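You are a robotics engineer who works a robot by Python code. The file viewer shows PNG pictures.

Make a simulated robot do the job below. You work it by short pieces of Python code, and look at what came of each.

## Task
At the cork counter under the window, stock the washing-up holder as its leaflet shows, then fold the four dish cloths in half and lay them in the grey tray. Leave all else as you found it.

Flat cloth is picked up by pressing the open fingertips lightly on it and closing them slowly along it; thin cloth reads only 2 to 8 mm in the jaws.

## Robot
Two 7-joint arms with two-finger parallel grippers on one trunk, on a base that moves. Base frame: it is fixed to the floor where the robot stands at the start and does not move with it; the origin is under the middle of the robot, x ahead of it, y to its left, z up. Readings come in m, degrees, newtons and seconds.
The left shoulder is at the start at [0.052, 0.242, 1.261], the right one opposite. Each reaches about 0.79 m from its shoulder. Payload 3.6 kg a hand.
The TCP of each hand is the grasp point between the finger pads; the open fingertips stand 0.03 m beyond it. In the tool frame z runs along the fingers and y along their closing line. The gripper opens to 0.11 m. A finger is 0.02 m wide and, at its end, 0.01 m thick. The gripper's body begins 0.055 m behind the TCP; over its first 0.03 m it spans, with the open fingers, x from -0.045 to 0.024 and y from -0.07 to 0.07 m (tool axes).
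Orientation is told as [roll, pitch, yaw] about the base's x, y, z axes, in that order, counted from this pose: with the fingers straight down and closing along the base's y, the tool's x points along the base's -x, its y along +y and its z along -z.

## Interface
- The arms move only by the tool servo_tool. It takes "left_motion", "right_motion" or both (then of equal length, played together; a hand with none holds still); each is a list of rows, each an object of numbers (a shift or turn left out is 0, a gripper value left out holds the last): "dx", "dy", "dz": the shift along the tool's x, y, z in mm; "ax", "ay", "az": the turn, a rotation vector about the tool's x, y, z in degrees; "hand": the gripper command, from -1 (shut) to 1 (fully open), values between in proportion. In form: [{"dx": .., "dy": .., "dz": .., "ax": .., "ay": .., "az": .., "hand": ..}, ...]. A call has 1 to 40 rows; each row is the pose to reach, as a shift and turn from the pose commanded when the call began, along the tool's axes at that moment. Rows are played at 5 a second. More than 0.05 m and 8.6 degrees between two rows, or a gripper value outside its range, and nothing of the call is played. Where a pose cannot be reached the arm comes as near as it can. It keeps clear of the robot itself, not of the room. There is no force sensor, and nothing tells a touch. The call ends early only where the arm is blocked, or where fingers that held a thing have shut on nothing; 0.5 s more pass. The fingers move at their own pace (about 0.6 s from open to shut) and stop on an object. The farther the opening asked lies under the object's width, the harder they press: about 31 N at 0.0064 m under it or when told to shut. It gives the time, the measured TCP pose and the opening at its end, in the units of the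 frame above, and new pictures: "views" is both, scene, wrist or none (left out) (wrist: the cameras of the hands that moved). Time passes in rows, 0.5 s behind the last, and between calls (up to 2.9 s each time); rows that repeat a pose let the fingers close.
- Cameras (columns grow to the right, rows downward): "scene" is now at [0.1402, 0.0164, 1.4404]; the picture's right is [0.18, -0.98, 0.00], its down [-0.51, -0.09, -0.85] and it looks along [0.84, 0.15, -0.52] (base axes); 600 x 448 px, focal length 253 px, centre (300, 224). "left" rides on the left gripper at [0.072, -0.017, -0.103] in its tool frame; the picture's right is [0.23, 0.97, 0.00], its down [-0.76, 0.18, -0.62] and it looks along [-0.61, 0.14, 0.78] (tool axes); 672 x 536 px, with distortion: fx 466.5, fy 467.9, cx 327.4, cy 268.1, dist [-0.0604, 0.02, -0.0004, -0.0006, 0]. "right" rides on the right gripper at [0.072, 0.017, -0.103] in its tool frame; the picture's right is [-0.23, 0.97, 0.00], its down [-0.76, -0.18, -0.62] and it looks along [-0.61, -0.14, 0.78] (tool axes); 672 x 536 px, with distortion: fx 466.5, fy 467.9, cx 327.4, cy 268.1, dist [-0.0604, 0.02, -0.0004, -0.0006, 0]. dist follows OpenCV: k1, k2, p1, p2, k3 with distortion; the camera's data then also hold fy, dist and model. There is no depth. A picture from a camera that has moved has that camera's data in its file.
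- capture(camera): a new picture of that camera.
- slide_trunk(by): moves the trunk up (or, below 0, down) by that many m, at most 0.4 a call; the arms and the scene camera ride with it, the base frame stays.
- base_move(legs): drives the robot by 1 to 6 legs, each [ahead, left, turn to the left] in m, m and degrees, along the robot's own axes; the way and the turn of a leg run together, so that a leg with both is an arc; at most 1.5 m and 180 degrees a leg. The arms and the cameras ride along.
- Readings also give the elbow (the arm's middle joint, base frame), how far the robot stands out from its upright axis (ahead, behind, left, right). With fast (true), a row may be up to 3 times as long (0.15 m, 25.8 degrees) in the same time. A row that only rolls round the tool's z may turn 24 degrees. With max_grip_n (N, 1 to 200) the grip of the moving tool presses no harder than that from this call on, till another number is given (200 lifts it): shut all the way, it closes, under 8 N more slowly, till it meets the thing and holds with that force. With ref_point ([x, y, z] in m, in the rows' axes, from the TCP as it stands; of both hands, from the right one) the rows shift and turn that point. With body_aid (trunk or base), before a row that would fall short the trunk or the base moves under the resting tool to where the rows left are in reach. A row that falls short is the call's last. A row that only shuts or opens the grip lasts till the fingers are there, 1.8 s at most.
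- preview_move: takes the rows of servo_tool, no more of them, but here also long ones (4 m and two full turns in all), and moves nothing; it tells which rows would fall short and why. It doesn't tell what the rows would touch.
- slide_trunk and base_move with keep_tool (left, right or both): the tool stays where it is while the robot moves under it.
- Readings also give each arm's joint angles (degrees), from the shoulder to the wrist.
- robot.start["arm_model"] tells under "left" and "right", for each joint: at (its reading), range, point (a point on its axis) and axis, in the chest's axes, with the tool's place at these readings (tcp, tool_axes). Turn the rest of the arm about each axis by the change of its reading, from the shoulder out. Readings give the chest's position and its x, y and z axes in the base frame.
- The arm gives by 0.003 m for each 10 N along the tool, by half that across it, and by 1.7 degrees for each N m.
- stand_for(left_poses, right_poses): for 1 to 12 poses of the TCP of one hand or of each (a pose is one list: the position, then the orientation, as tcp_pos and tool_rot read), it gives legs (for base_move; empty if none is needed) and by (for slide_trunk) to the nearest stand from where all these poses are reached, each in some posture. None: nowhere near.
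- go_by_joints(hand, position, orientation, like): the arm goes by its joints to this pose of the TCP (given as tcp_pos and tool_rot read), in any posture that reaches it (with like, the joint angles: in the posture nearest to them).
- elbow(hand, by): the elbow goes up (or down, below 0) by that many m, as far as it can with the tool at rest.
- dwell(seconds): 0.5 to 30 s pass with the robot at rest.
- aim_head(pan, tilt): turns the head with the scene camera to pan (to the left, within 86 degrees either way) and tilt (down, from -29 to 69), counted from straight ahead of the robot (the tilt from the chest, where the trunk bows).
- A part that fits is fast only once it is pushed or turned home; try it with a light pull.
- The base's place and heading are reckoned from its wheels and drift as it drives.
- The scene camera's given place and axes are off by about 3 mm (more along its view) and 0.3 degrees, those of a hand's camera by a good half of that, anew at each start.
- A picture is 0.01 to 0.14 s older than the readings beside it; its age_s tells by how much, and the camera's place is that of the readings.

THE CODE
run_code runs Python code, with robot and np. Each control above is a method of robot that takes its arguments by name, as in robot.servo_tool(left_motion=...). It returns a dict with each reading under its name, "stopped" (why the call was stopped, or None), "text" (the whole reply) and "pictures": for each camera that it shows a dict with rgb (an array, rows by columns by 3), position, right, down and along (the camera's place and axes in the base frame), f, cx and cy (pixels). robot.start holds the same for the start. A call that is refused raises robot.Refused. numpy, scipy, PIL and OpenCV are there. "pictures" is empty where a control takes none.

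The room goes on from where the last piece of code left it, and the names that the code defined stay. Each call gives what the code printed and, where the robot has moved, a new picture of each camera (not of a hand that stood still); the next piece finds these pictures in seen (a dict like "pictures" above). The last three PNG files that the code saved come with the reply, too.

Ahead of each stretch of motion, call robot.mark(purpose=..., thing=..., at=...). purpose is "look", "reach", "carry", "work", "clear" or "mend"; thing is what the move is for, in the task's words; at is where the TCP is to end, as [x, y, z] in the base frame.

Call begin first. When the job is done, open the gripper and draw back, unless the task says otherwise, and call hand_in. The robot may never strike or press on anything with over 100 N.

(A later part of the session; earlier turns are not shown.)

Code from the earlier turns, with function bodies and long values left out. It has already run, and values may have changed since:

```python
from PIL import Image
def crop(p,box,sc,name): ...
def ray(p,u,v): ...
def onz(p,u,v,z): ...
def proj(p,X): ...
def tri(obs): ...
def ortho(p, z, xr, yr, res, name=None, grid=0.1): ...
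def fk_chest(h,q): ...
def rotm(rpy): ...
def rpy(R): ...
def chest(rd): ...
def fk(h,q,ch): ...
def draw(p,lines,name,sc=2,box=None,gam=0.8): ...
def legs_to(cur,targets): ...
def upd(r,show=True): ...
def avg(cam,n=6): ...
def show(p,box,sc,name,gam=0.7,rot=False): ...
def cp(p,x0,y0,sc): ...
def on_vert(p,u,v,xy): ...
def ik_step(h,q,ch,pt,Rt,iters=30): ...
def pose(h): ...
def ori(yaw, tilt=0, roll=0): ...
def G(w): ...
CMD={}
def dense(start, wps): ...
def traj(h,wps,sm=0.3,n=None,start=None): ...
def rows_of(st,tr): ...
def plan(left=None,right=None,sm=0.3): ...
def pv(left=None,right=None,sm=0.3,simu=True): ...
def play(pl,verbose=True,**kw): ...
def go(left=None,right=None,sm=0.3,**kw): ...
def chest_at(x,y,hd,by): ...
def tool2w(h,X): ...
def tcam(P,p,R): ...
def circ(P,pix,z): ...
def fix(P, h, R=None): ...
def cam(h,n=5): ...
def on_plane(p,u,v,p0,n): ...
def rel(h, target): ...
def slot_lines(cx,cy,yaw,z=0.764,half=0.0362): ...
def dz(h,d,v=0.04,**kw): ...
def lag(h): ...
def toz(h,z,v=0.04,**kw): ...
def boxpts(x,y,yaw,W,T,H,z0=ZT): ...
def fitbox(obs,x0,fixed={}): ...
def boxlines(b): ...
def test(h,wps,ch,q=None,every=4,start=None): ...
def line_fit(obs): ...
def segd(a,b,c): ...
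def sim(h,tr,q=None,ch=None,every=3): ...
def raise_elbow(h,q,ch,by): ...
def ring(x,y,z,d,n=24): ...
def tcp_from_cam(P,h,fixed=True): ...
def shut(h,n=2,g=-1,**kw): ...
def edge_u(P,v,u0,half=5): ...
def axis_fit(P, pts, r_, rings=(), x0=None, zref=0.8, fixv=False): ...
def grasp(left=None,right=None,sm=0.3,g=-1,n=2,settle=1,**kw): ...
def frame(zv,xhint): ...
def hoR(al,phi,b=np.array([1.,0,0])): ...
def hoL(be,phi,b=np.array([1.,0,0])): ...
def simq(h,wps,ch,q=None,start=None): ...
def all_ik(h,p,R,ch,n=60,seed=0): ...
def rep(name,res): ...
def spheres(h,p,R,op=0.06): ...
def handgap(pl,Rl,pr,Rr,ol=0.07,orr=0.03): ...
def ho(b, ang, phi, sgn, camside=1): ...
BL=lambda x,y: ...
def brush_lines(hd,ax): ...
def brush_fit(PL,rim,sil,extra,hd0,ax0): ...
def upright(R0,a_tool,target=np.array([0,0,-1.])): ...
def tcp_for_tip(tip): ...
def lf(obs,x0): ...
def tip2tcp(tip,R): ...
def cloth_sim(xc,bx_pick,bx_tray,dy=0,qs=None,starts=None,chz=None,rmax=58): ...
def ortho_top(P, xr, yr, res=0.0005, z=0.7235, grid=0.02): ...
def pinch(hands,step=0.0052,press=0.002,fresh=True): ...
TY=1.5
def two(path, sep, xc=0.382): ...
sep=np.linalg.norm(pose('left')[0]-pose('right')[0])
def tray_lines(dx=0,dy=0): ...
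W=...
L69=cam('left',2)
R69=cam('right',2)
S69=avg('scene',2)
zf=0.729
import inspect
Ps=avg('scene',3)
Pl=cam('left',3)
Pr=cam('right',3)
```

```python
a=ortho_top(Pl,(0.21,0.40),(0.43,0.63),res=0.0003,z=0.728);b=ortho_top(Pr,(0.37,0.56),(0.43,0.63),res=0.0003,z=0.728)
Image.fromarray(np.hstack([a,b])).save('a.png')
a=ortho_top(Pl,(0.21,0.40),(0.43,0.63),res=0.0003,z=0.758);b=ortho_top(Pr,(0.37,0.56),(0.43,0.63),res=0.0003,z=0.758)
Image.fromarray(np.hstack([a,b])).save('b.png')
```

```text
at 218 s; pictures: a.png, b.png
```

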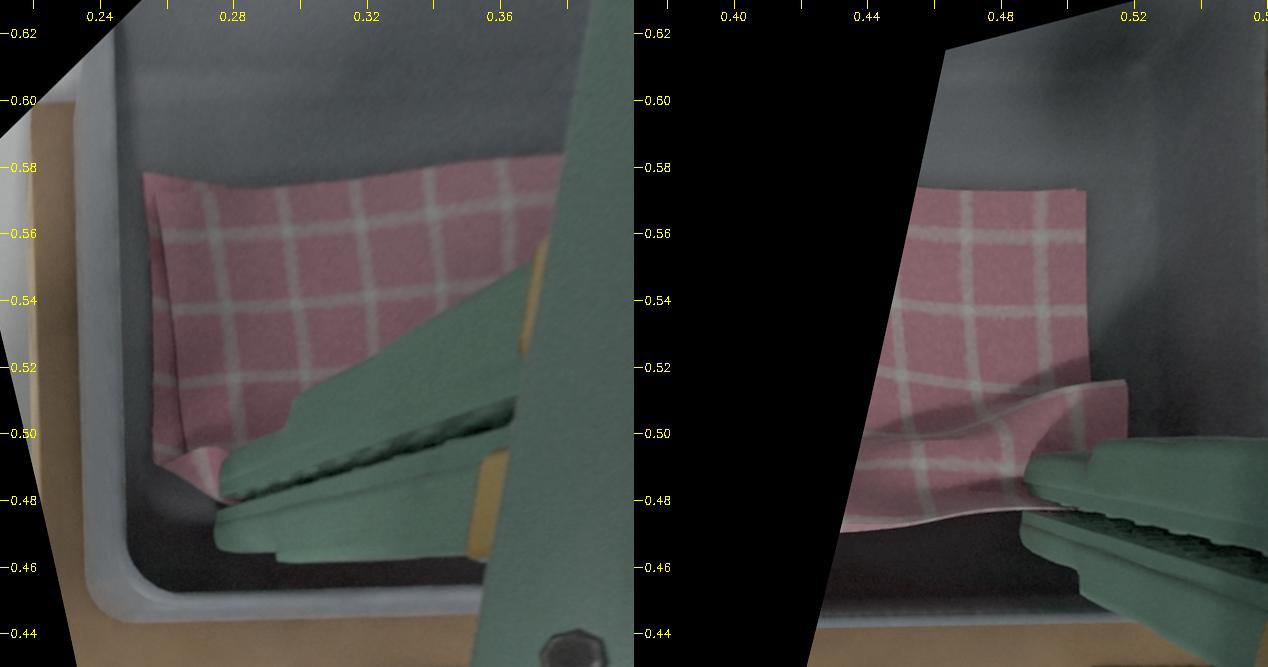

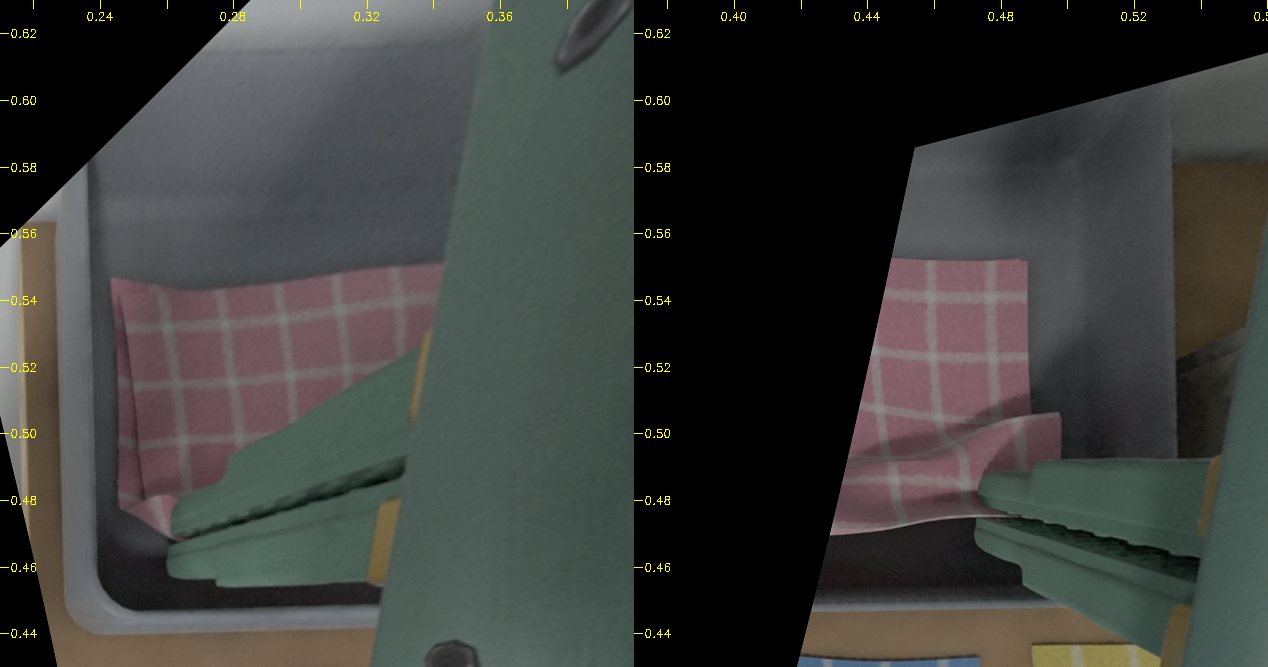

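```python
robot.mark(purpose='clear',thing='pink dish cloth',at=[0.49,0.44,0.85])
W={}
for h in('left','right'):
    p,R=CMD[h]
    W[h]=[dict(p=p,R=R,g=G(0.018),t=0.01),dict(p=p,R=R,t=0.6),dict(p=p-0.03*R[:,2],R=R,v=0.07),dict(p=p+[0,-0.03,0.075],R=ori(TY,0,8),g=G(0.03),v=0.12)]
pl=plan(W['left'],W['right'],0.2)
for r_ in rows_of(*pl['left']): print({k:round(v,2) for k,v in r_.items()})
```

```text
{'dx': 0.0, 'dy': -0.0, 'dz': -0.0, 'ax': -0.0, 'ay': -0.0, 'az': -0.0, 'hand': -0.72}
{'dx': 0.0, 'dy': -0.0, 'dz': -0.0, 'ax': -0.0, 'ay': -0.0, 'az': -0.0, 'hand': -0.67}
{'dx': 0.0, 'dy': -0.0, 'dz': -0.0, 'ax': -0.0, 'ay': -0.0, 'az': -0.0, 'hand': -0.67}
{'dx': 0.0, 'dy': 0.0, 'dz': -3.13, 'ax': -0.0, 'ay': -0.0, 'az': -0.0, 'hand': -0.67}
{'dx': 0.0, 'dy': 0.0, 'dz': -15.15, 'ax': -0.0, 'ay': -0.0, 'az': -0.0, 'hand': -0.67}
{'dx': 0.03, 'dy': -0.49, 'dz': -28.81, 'ax': 0.14, 'ay': 0.0, 'az': -0.0, 'hand': -0.66}
{'dx': 0.29, 'dy': -5.07, 'dz': -48.31, 'ax': 1.48, 'ay': 0.0, 'az': -0.0, 'hand': -0.59}
{'dx': 0.63, 'dy': -10.97, 'dz': -69.6, 'ax': 3.19, 'ay': 0.0, 'az': -0.0, 'hand': -0.5}
{'dx': 0.79, 'dy': -13.74, 'dz': -79.6, 'ax': 4.0, 'ay': 0.0, 'az': -0.0, 'hand': -0.45}
at 218 s; pictures: none, as the robot has not moved
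```

```python
play(pl)
Ps=avg('scene',3);Pl=cam('left',3);Pr=cam('right',3)
a=ortho_top(Pl,(0.21,0.40),(0.43,0.63),res=0.0003,z=0.728);b=ortho_top(Pr,(0.37,0.56),(0.43,0.63),res=0.0003,z=0.728)
Image.fromarray(np.hstack([a,b])).save('a.png')
show(Ps,(220,220,420,360),5,'b.png')
```

```text
left tcp [0.2748 0.4365 0.8506] err mm [ 0.2 -0.4  0.3] rot err [ 0.1  0.  -0.1] grip 0.0306 
    q [94.2, 39.3, -76.3, 101.0, 112.5, -114.2, 6.6] elbow [0.048, 0.234, 1.0061]
right tcp [0.4907 0.4424 0.8504] err mm [ 1.  -0.2  0.1] rot err [-0.   0.2  0.1] grip 0.0303 
    q [123.0, 11.7, -115.2, 88.4, -102.7, 79.1, -39.3] elbow [0.743, 0.3031, 1.1309]
t 220.7 chest [0.4742, -0.0258, 1.0596] stands [0.62, 0.32, 0.49, 0.35]
at 221 s; pictures: scene, right, left, a.png, b.png
```

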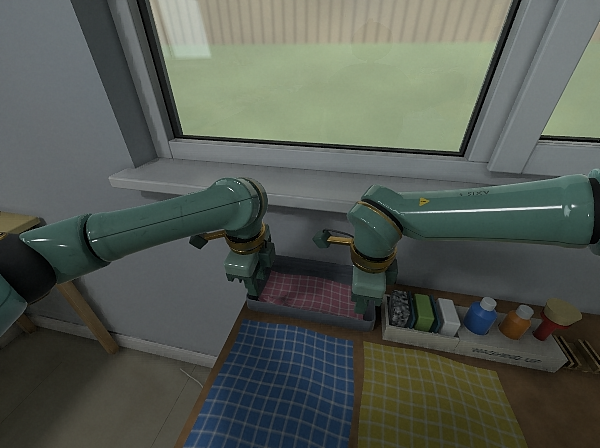

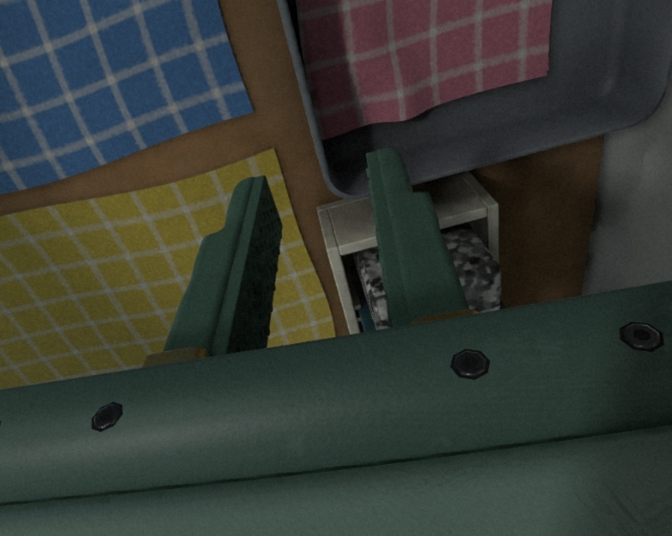

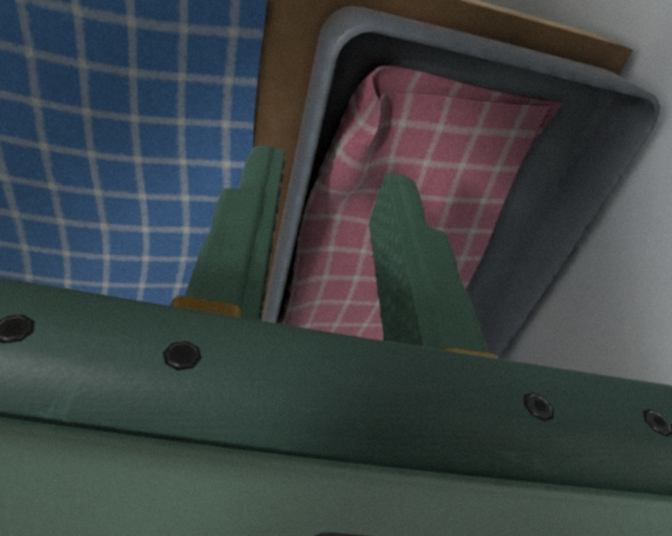

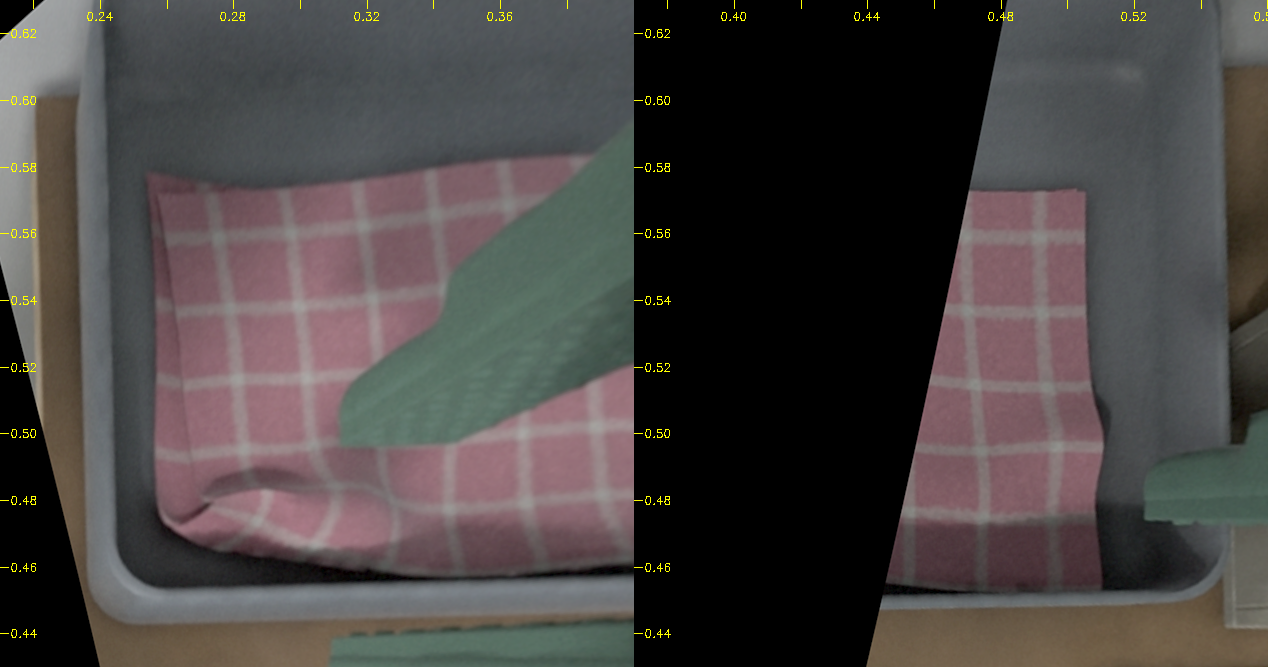

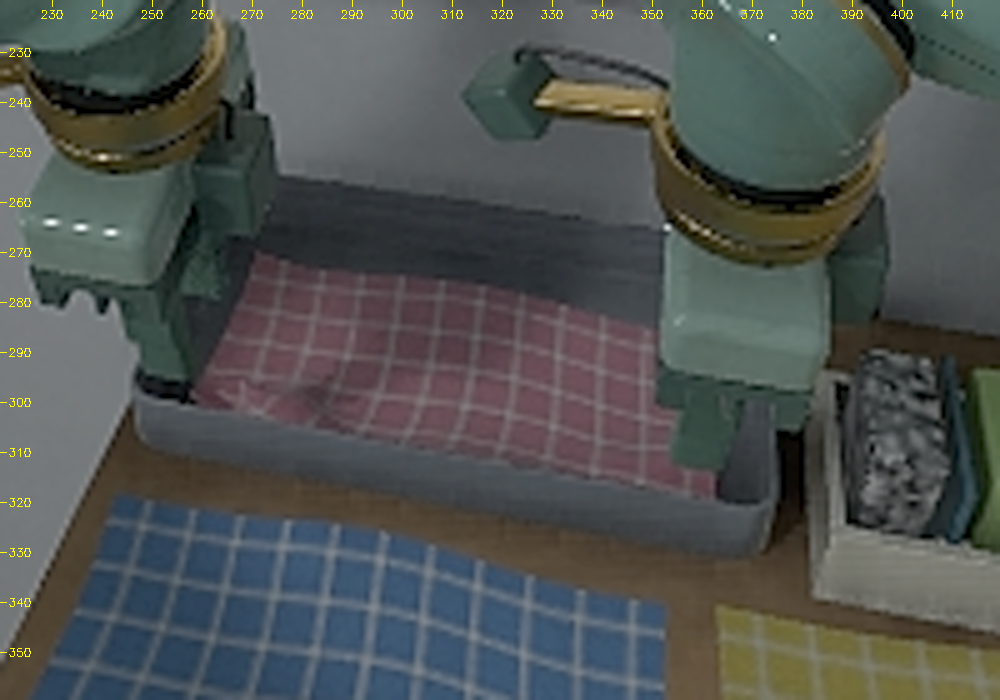

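```python
a=ortho_top(Ps,(0.2,0.8),(0.14,0.46),res=0.0005)
Image.fromarray(a).save('a.png')
R0=ori(1,0)
Wl=[dict(p=[0.253,0.292,0.83],R=R0,g=G(0.056),v=0.15)];Wr=[dict(p=[0.472,0.296,0.83],R=R0,g=G(0.056),v=0.15)]
pv(Wl,Wr)
print([(j['range']) for j in robot.start['arm_model']['left']['joints']] if 'joints' in robot.start['arm_model']['left'] else robot.start['arm_model']['left'])
```

```text
left 7 rows
0 p [0.273 0.428 0.849] q [  94.   40.  -77.  103.  113. -114.    8.] err 0.000 elb [0.04 0.23 1.01] wr [0.27 0.4  1.04]
3 p [0.262 0.351 0.838] q [  93.   49.  -79.  119.  118. -115.   16.] err 0.000 elb [0.01 0.2  1.01] wr [0.26 0.34 1.03]
6 p [0.253 0.292 0.83 ] q [  92.   55.  -81.  129.  120. -114.   21.] err 0.000 elb [-0.01  0.18  1.01] wr [0.25 0.29 1.02]
least distance to shelf post 0.980
right 7 rows
0 p [0.489 0.434 0.849] q [ 123.   12. -115.   90. -103.   79.  -38.] err 0.000 elb [0.74 0.3  1.13] wr [0.49 0.41 1.04]
3 p [0.479 0.356 0.838] q [ 123.   12. -114.  103. -104.   80.  -25.] err 0.000 elb [0.75 0.3  1.13] wr [0.48 0.34 1.03]
6 p [0.472 0.296 0.83 ] q [ 122.   11. -112.  112. -104.   79.  -16.] err 0.000 elb [0.74 0.3  1.13] wr [0.47 0.3  1.02]
least distance to shelf post 0.508
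every row is in reach
{'at': [-29.3, 108.41, 5.68, 119.96, 106.71, -65.95, 54.8], 'range': [[-66.0, 170.0], [-23.0, 147.0], [-147.0, 147.0], [2.0, 144.0], [-164.0, 164.0], [-164.0, 164.0], [-172.0, 172.0]], 'point': [[0.0194, 0.1734, 0.0003], [0.0194, 0.2414, 0.0003], [0.0339, 0.3302, 0.0261], [0.0942, 0.5365, 0.0745], [0.1773, 0.5139, 0.0306], [0.3173, 0.4158, -0.0651], [0.3225, 0.4157, -0.1198]], 'axis': [[0.0, -1.0, -0.0002], [0.8723, 0.0001, -0.489], [-0.1544, -0.9488, -0.2757], [-0.3754, 0.3145, -0.8719], [-0.7147, 0.5008, 0.4883], [-0.7535, -0.4966, 0.4308], [-0.0961, 0.0021, 0.9954]], 'slides': [False, False, False, False, False, False, False], 'tcp': [0.3355, 0.4154, -0.2542], 'tool_axes': [[-0.9954, 0.0021, -0.0961], [0.0023, 1.0, -0.0019], [0.0961, -0.0021, -0.9954]]}
at 221 s; pictures: scene, a.png
```

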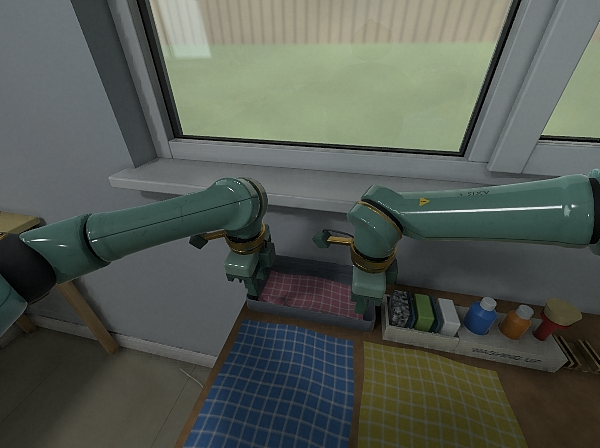

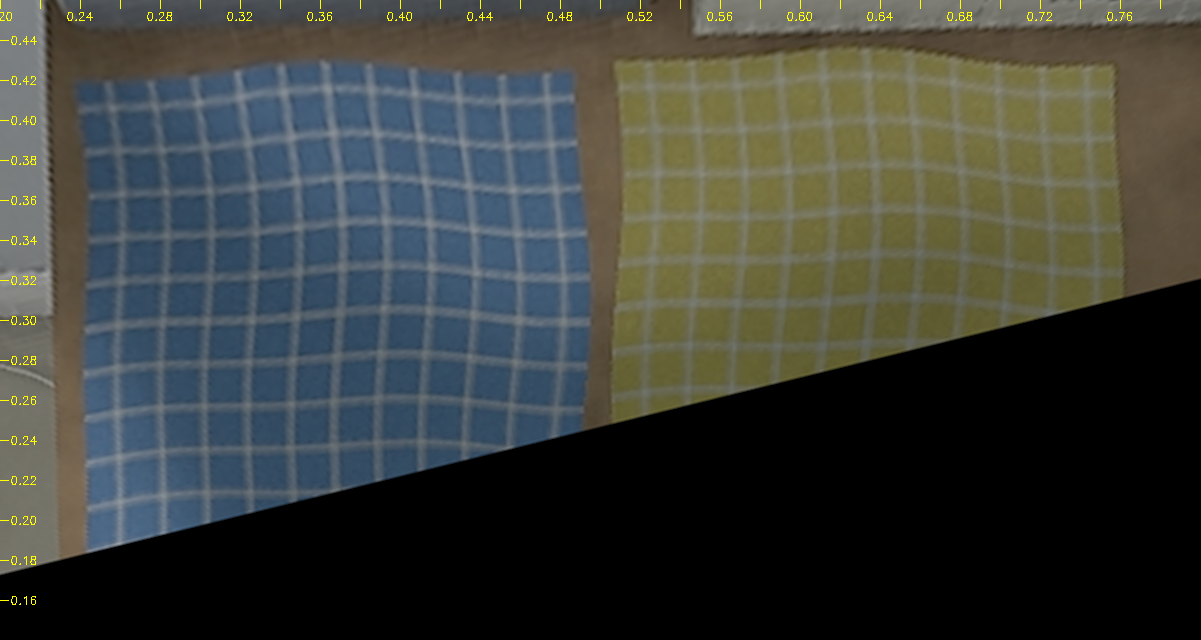

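```python
robot.mark(purpose='reach',thing='blue dish cloth',at=[0.477,0.294,0.753])
Wl=[dict(p=[0.262,0.290,0.83],R=R0,g=G(0.056),v=0.16)];Wr=[dict(p=[0.477,0.294,0.83],R=R0,g=G(0.056),v=0.16)]
go(Wl,Wr)
Pl=cam('left',3);Pr=cam('right',3)
a=ortho_top(Pl,(0.2,0.38),(0.13,0.46),res=0.0004);b=ortho_top(Pr,(0.40,0.58),(0.13,0.46),res=0.0004)
Image.fromarray(np.hstack([a,b])).save('a.png')
```

```text
left tcp [0.2625 0.2897 0.8297] err mm [ 0.5 -0.3 -0.3] rot err [ 0.  -0.2 -0. ] grip 0.0547 
    q [93.1, 53.2, -82.3, 129.8, 119.1, -113.1, 22.2] elbow [-0.0069, 0.1821, 1.0111]
right tcp [0.477  0.2938 0.8298] err mm [-0.  -0.2 -0.2] rot err [ 0.3 -0.2  0.2] grip 0.0571 
    q [122.9, 11.9, -112.9, 113.4, -104.5, 78.5, -14.8] elbow [0.743, 0.3019, 1.133]
t 222.9 chest [0.4739, -0.0264, 1.0605] stands [0.49, 0.32, 0.54, 0.34]
at 223 s; pictures: scene, right, left, a.png
```

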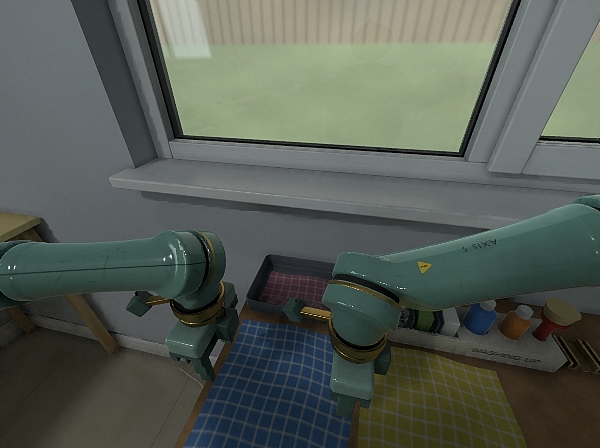

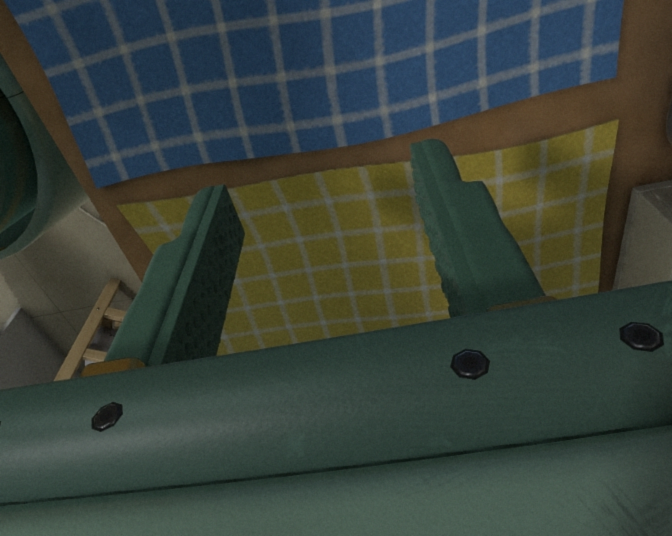

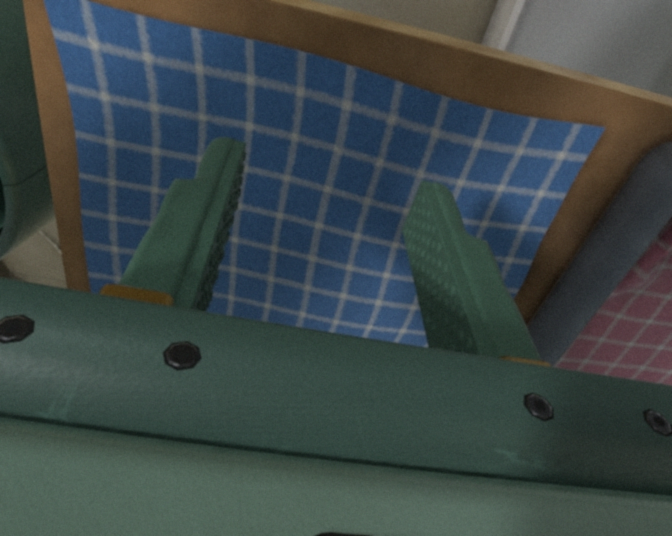

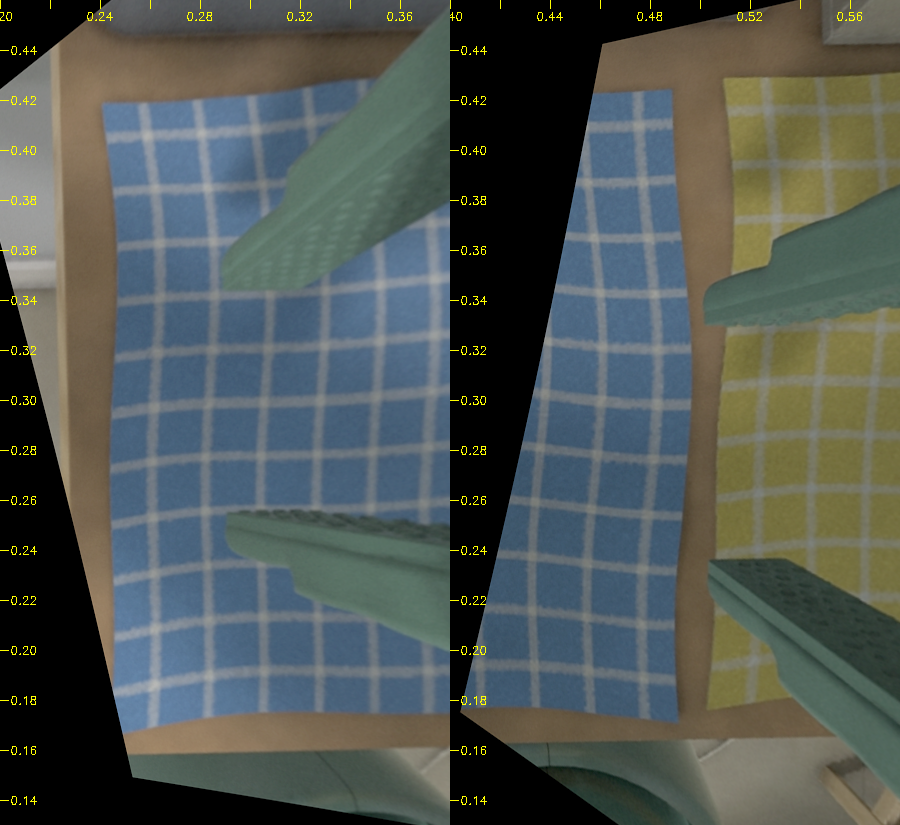

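```python
def down(pl_,pr_,R=R0,z1=0.762,dz=0.0115):
    W={}
    for h,p in(('left',pl_),('right',pr_)):
        if p is None: W[h]=None;continue
        W[h]=[dict(p=[p[0],p[1],0.79],R=R,v=0.1),dict(p=[p[0],p[1],z1],R=R,v=0.09),dict(p=[p[0],p[1],z1-dz],R=R,v=0.025)]
    return go(W['left'],W['right'],sm=0.2)
down((0.263,0.295),(0.476,0.2975))
for h in('left','right'): print(h,(lag(h)*1000).round(1))
```

```text
left tcp [0.2633 0.2948 0.7535] err mm [ 0.3 -0.2  3. ] rot err [ 0.2 -0.1  0.1] grip 0.0544 
    q [81.1, 51.3, -83.7, 124.7, 102.9, -106.2, 15.7] elbow [-0.0001, 0.1751, 0.965]
right tcp [0.4764 0.2974 0.7523] err mm [ 0.4 -0.1  1.8] rot err [ 0.  -0.3  0.1] grip 0.0534 
    q [113.8, 9.1, -119.0, 108.5, -111.9, 72.5, -11.4] elbow [0.729, 0.3119, 1.081]
t 224.9 chest [0.4742, -0.027, 1.0608] stands [0.5, 0.32, 0.53, 0.33]
left [ 0.3 -0.2  3. ]
right [ 0.4 -0.1  1.8]
at 225 s; pictures: scene, right, left
```

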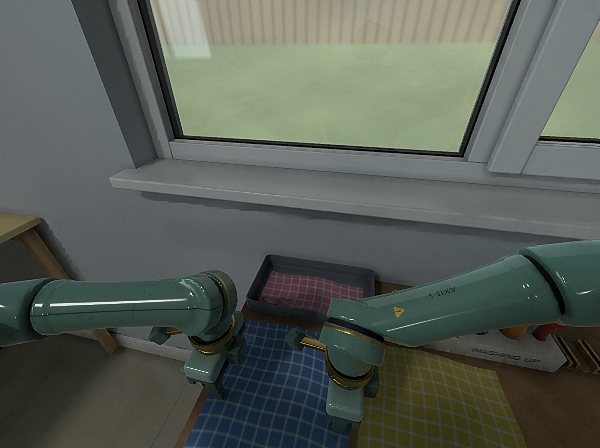

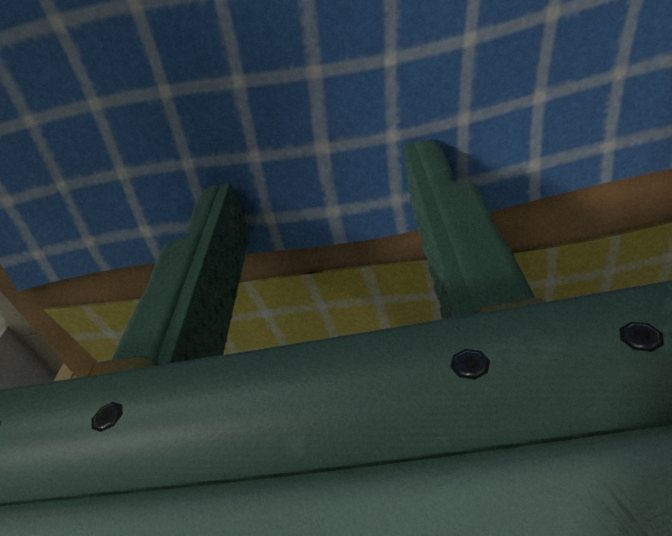

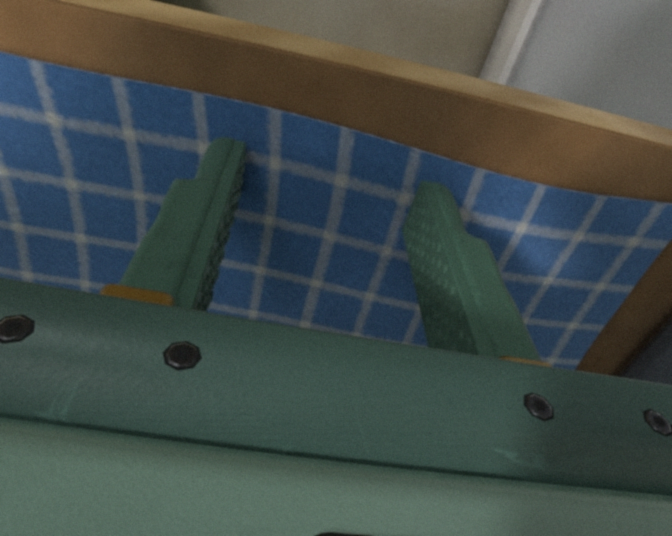

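```python
robot.mark(purpose='work',thing='blue dish cloth (pinch the midline)',at=[0.476,0.2975,0.753])
r=pinch(['left','right'])
```

```text
left grip 0.0034 [0.2638 0.2957 0.7537] [0.8 0.7 3.2]
right grip 0.0024 [0.4762 0.298  0.7522] [0.2 0.5 1.7]
233.1 None
at 233 s; pictures: scene, right, left
```

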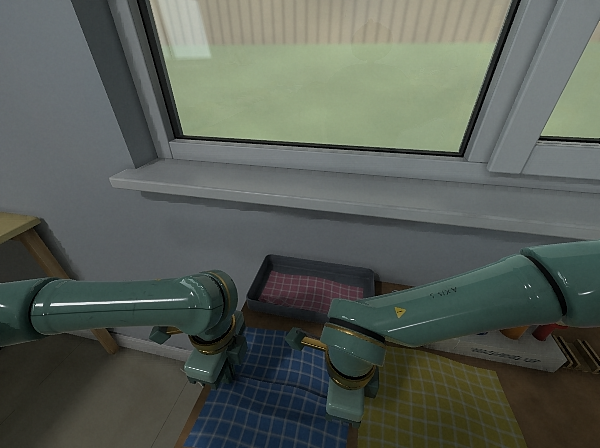

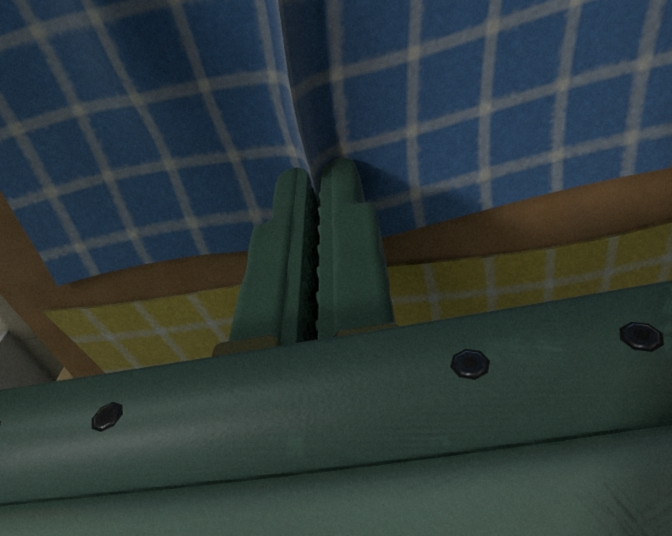

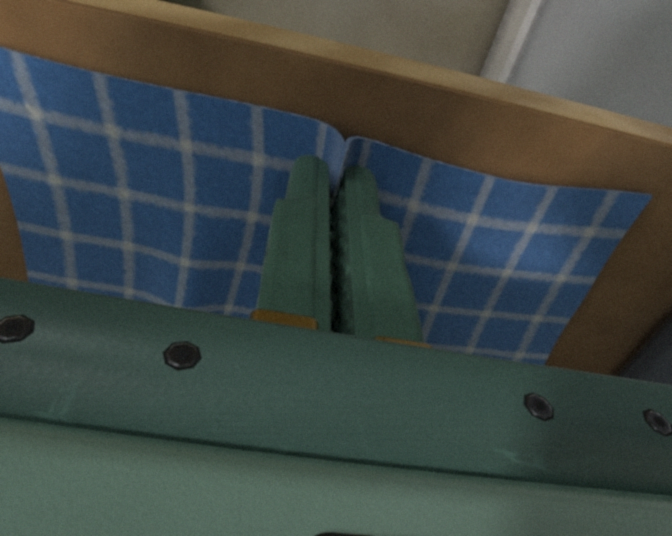

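```python
robot.mark(purpose='work',thing='blue dish cloth (fold in half by lifting the midline)',at=[0.476,0.2975,0.903])
def lift2(dz=0.15,spread=0.0):
    W={}
    for h,sg in(('left',-1),('right',1)):
        p,R=CMD[h]
        W[h]=[dict(p=p+[0,0,0.03],v=0.06),dict(p=p+[sg*spread/2,0,dz],v=0.1)]
    return go(W['left'],W['right'],sm=0.3)
lift2(0.152,0.002)
Ps=avg('scene',3);show(Ps,(160,240,420,448),4,'a.png')
```

```text
left tcp [0.2626 0.2955 0.9031] err mm [0.6 0.5 0.6] rot err [ 0.  -0.1 -0.1] grip 0.0024 
    q [106.6, 52.5, -82.1, 128.4, 135.1, -118.4, 25.2] elbow [-0.005, 0.1889, 1.0601]
right tcp [0.4771 0.2972 0.9024] err mm [ 0.1 -0.3 -0.1] rot err [ 0.1  0.  -0. ] grip 0.0024 
    q [130.2, 14.2, -106.7, 112.6, -96.9, 85.8, -21.9] elbow [0.7551, 0.2881, 1.1719]
t 235.8 chest [0.4739, -0.0263, 1.0605] stands [0.49, 0.32, 0.54, 0.35]
at 236 s; pictures: scene, right, left, a.png
```

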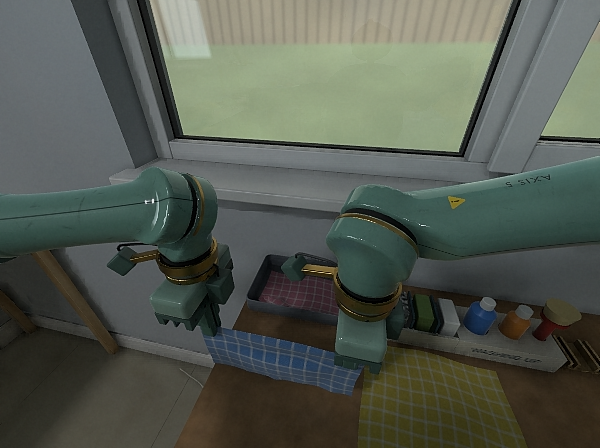

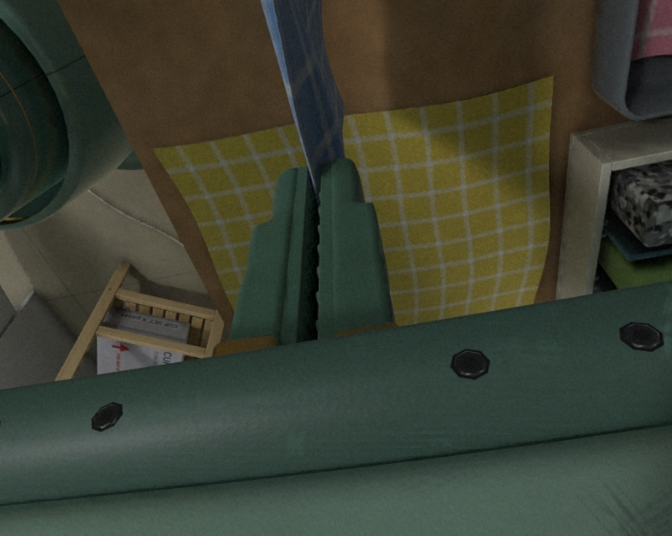

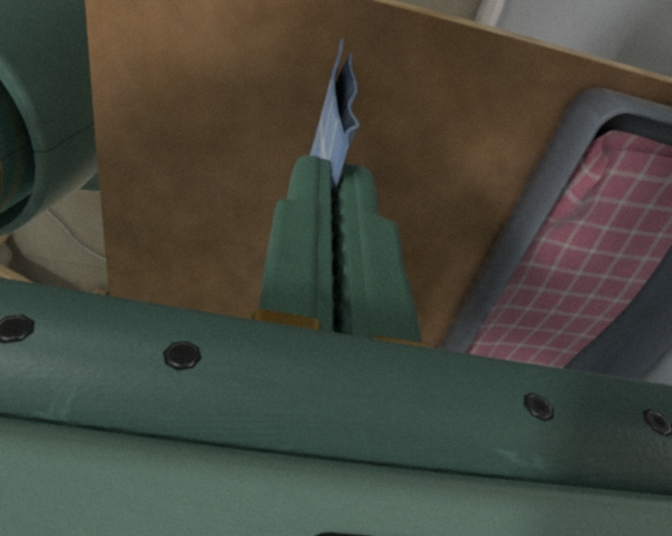

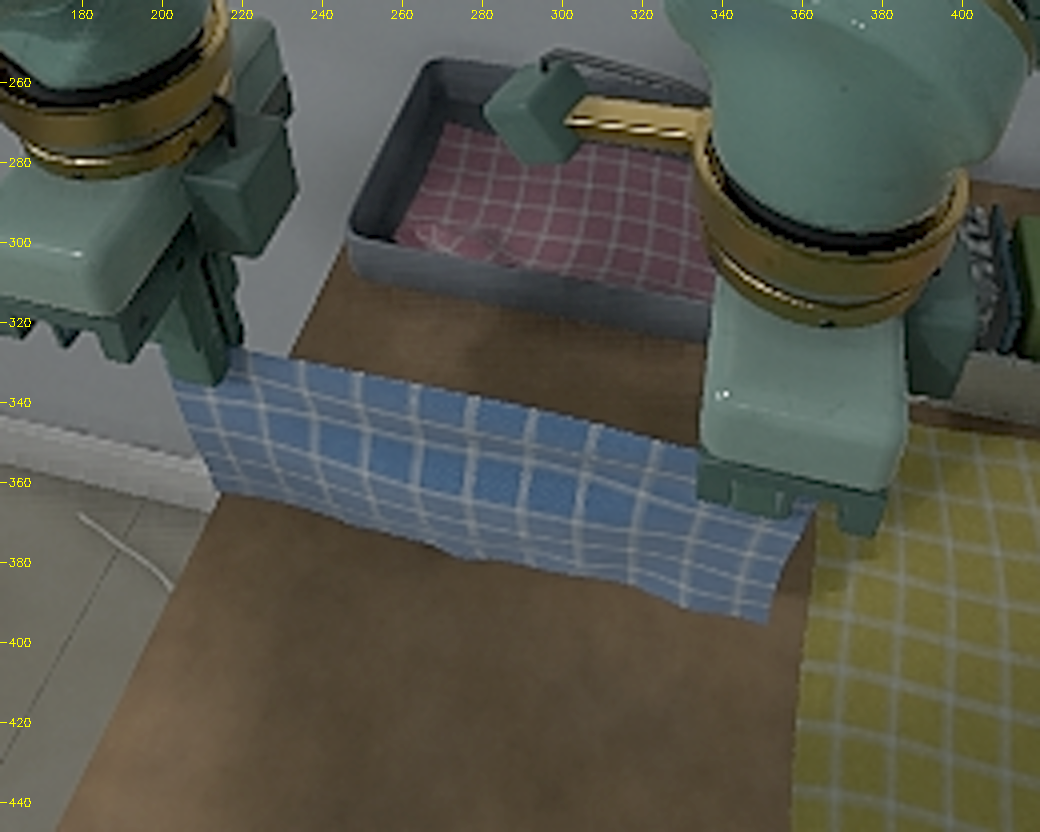

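```python
sep=float(np.linalg.norm(CMD['left'][0]-CMD['right'][0]));print(sep)
W=two([(0.36,0.882,12,dict(x=0.375,v=0.13)),(0.43,0.888,32,dict(v=0.12)),(0.52,0.881,54,dict(v=0.1)),(0.584,0.860,62,dict(v=0.07))],sep,0.381)
pv(W['left'],W['right'],0.4)
```

```text
0.21501453439244533
left 16 rows
0 p [0.263 0.302 0.904] q [ 106.   52.  -82.  128.  133. -118.   25.] err 0.000 elb [-0.    0.19  1.06] wr [0.26 0.3  1.09]
3 p [0.269 0.368 0.912] q [ 102.   49.  -77.  125.  115. -116.   22.] err 0.000 elb [0.01 0.2  1.04] wr [0.27 0.31 1.09]
6 p [0.274 0.432 0.91 ] q [  93.   47.  -74.  124.   85. -108.   16.] err 0.000 elb [0.01 0.21 1.01] wr [0.28 0.32 1.06]
9 p [0.274 0.489 0.899] q [ 86.  45. -73. 118.  58. -95.   9.] err 0.000 elb [0.02 0.21 0.98] wr [0.28 0.34 1.01]
12 p [0.274 0.529 0.884] q [ 83.  42. -75. 110.  44. -85.   6.] err 0.000 elb [0.04 0.21 0.96] wr [0.28 0.37 0.98]
15 p [0.274 0.555 0.874] q [ 82.  40. -76. 104.  37. -78.   5.] err 0.000 elb [0.04 0.22 0.96] wr [0.28 0.39 0.96]
least distance to shelf post 0.980
right 16 rows
0 p [0.478 0.304 0.904] q [ 131.   14. -107.  112.  -98.   86.  -22.] err 0.000 elb [0.76 0.29 1.17] wr [0.48 0.3  1.09]
3 p [0.484 0.371 0.912] q [ 134.   14. -112.  110. -110.   81.  -20.] err 0.000 elb [0.76 0.28 1.19] wr [0.49 0.32 1.09]
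6 p [0.489 0.436 0.91 ] q [ 135.   12. -120.  110. -132.   76.   -6.] err 0.000 elb [0.75 0.28 1.19] wr [0.49 0.32 1.06]
9 p [0.489 0.494 0.899] q [ 132.    8. -127.  105. -152.   75.    5.] err 0.000 elb [0.73 0.29 1.18] wr [0.49 0.34 1.02]
12 p [0.489 0.535 0.884] q [ 129.    5. -131.   98. -159.   72.   11.] err 0.000 elb [0.71 0.3  1.16] wr [0.49 0.37 0.98]
15 p [0.489 0.56  0.874] q [ 127.    3. -135.   92. -162.   69.   15.] err 0.000 elb [0.7  0.3  1.14] wr [0.49 0.39 0.96]
least distance to shelf post 0.508
every row is in reach
at 236 s; pictures: scene
```

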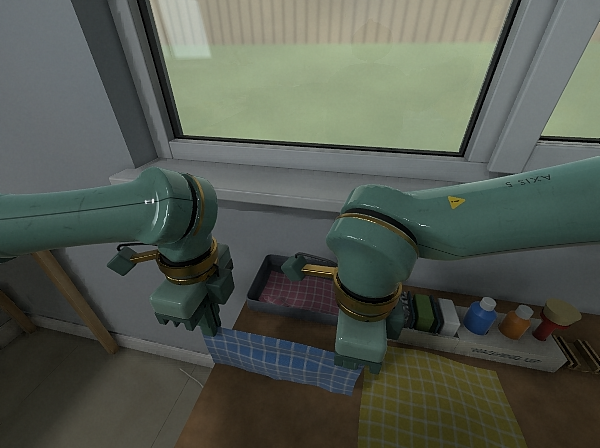

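```python
robot.mark(purpose='carry',thing='blue dish cloth',at=[0.489,0.493,0.777])
W=two([(0.36,0.882,12,dict(x=0.375,v=0.13)),(0.43,0.888,32,dict(v=0.12)),(0.52,0.881,54,dict(v=0.1)),(0.584,0.860,60,dict(v=0.07))],sep,0.381)
go(W['left'],W['right'],0.4)
Ps=avg('scene',3);Pl=cam('left',3);Pr=cam('right',3);show(Ps,(220,200,420,350),5,'a.png')
```

```text
left tcp [0.274  0.5549 0.8747] err mm [-0.2 -0.3 -0.3] rot err [-0.  -0.   0.1] grip 0.0024 
    q [82.8, 39.8, -74.3, 104.0, 40.1, -79.7, 3.1] elbow [0.0458, 0.218, 0.9582]
right tcp [0.4894 0.5609 0.8749] err mm [ 0.2  0.1 -0.1] rot err [ 0.2 -0.1 -0.2] grip 0.0024 
    q [124.4, 5.9, -129.7, 91.6, -161.7, 70.5, 7.6] elbow [0.715, 0.304, 1.132]
t 240.4 chest [0.4739, -0.0257, 1.0591] stands [0.72, 0.32, 0.49, 0.32]
at 241 s; pictures: scene, right, left, a.png
```

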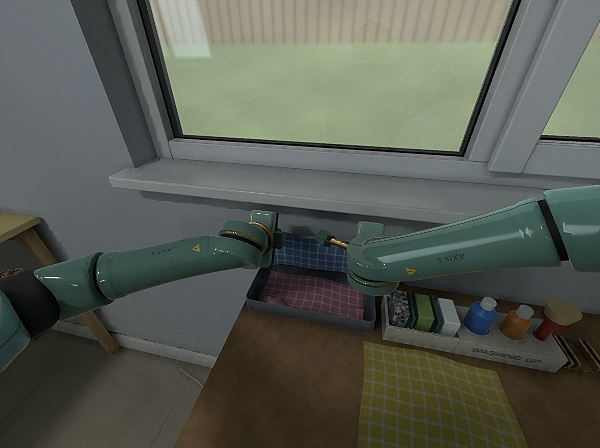

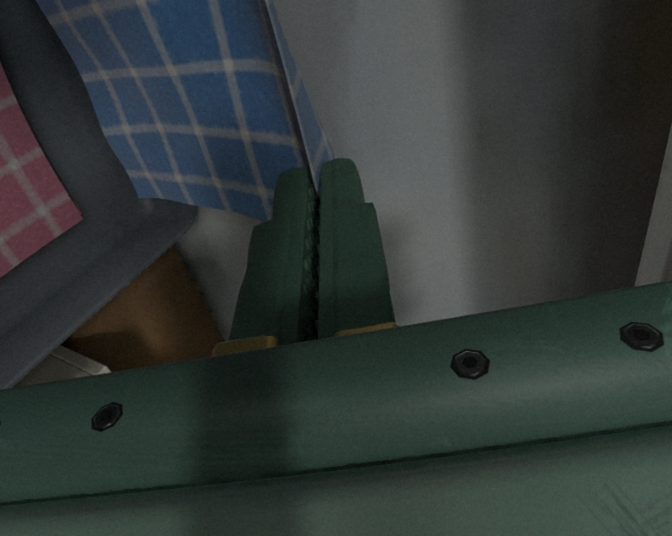

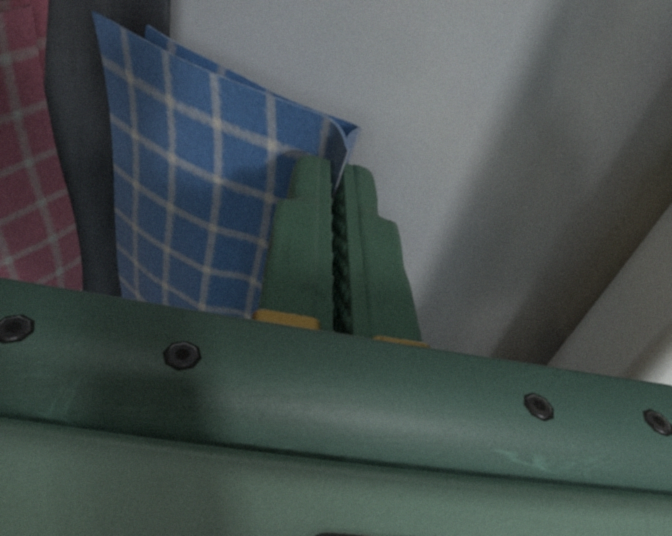

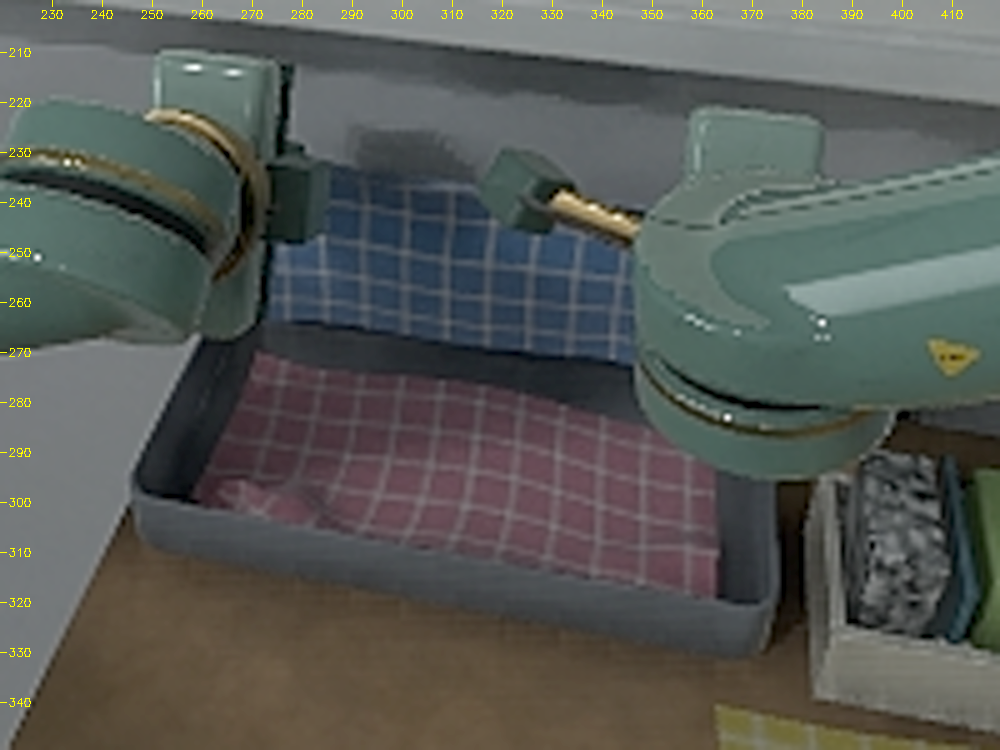

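```python
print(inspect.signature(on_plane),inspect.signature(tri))
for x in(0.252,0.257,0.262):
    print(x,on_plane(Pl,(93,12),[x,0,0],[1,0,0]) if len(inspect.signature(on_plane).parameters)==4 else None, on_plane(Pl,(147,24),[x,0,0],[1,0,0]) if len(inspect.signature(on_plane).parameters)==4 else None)
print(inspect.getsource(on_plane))
a=show(Pl,(40,0,400,200),3,None);b=show(Pr,(40,60,400,260),3,None);Image.fromarray(np.vstack([a,b])).save('a.png')
```

```text
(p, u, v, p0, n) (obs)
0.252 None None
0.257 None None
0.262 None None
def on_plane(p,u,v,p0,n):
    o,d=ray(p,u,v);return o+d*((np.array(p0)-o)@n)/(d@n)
at 241 s; pictures: a.png
```

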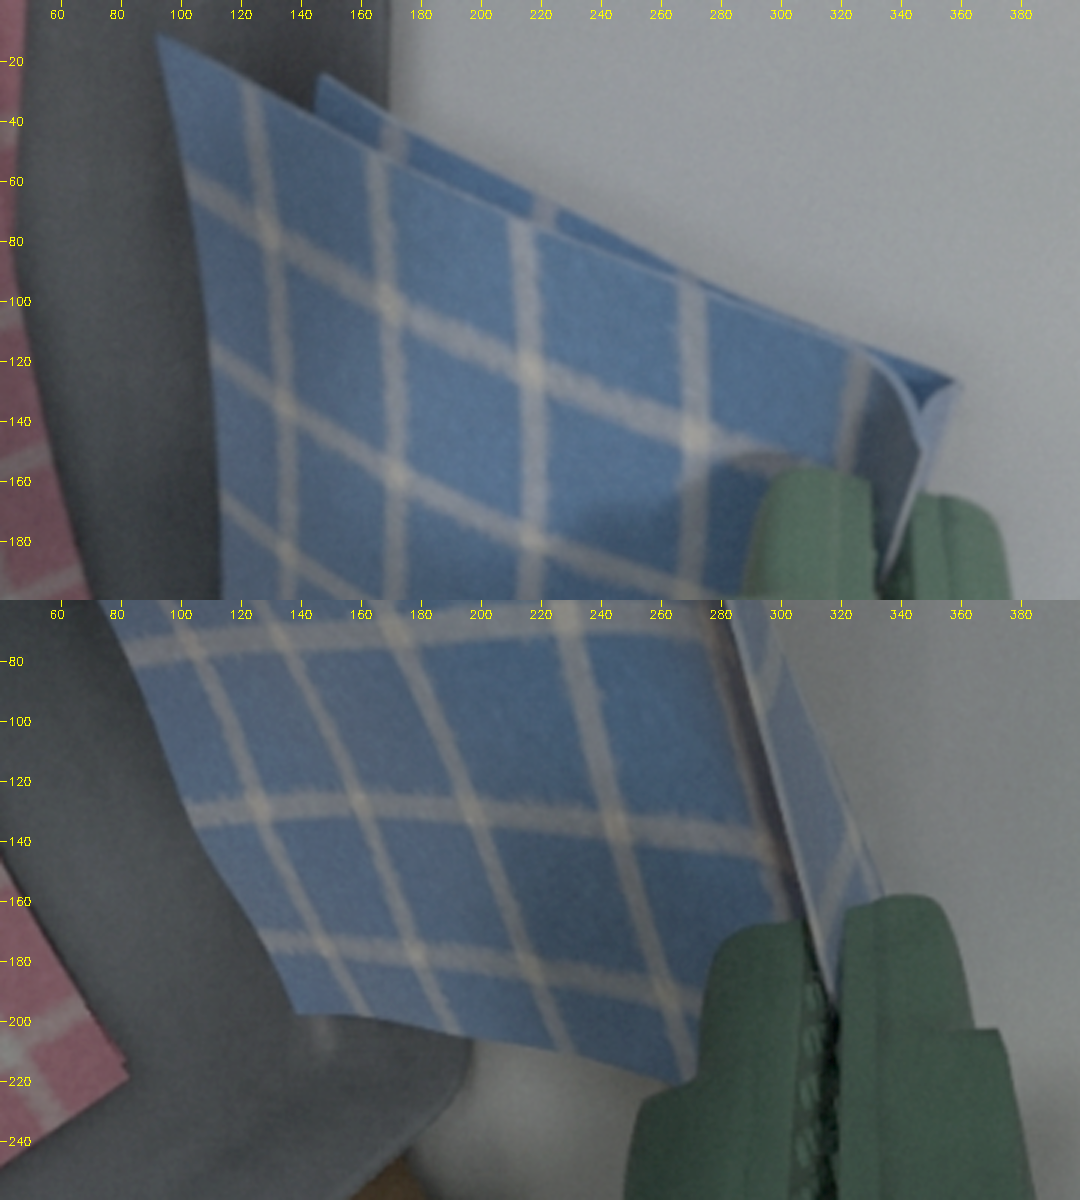

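```python
ex=np.array([1.,0,0])
for x in(0.250,0.254,0.258):
    print(x,on_plane(Pl,93,12,[x,0,0],ex),on_plane(Pl,147,24,[x,0,0],ex),on_plane(Pl,325,116,[x,0,0],ex),on_plane(Pl,360,127,[x,0,0],ex))
for x in(0.502,0.506,0.51): print(x,on_plane(Pr,139,197,[x,0,0],ex))
print(tri([(Pl,93,12),(Ps,273,263.5)]))
print(onz(Pl,170,10,0.758),onz(Pl,170,35,0.758))
```

```text
0.25 [0.25   0.5735 0.7604] [0.25   0.5837 0.7755] [0.25   0.5709 0.8576] [0.25   0.5741 0.8673]
0.254 [0.254  0.5846 0.7464] [0.254  0.5957 0.7629] [0.254  0.5817 0.8525] [0.254  0.5852 0.8631]
0.258 [0.258  0.5956 0.7323] [0.258  0.6077 0.7502] [0.258  0.5925 0.8474] [0.258  0.5963 0.859 ]
0.502 [0.502  0.5899 0.7523]
0.506 [0.506  0.5952 0.7433]
0.51 [0.51   0.6005 0.7342]
(array([0.2545, 0.5859, 0.7457]), [0.0006, 0.0006])
[0.2505 0.6124 0.758 ] [0.2604 0.6132 0.758 ]
at 241 s; pictures: none, as the robot has not moved
```

```python
W=two([(0.576,0.838,55,dict(v=0.05)),(0.542,0.796,42,dict(v=0.06)),(0.509,0.765,29,dict(v=0.06)),(0.488,0.751,21,dict(v=0.05))],sep,0.381)
go(W['left'],W['right'],0.3)
Ps=avg('scene',3);Pl=cam('left',3);Pr=cam('right',3)
a=ortho_top(Pl,(0.21,0.40),(0.43,0.63),res=0.0003,z=0.732);b=ortho_top(Pr,(0.37,0.56),(0.43,0.63),res=0.0003,z=0.732)
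Image.fromarray(np.hstack([a,b])).save('a.png')
```

```text
left tcp [0.2734 0.4741 0.7796] err mm [-0.4 -0.3  0.6] rot err [-0.  -0.  -0.1] grip 0.0024 
    q [84.4, 38.8, -77.8, 99.0, 83.7, -95.4, -1.9] elbow [0.051, 0.2232, 0.963]
right tcp [0.4886 0.4802 0.7791] err mm [-0.2  0.1  0.1] rot err [0.1 0.2 0.1] grip 0.0024 
    q [116.8, 8.1, -123.0, 86.2, -117.9, 64.8, -22.8] elbow [0.7248, 0.3111, 1.095]
t 244.0 chest [0.4737, -0.0264, 1.0603] stands [0.64, 0.32, 0.48, 0.33]
at 244 s; pictures: scene, right, left, a.png
```

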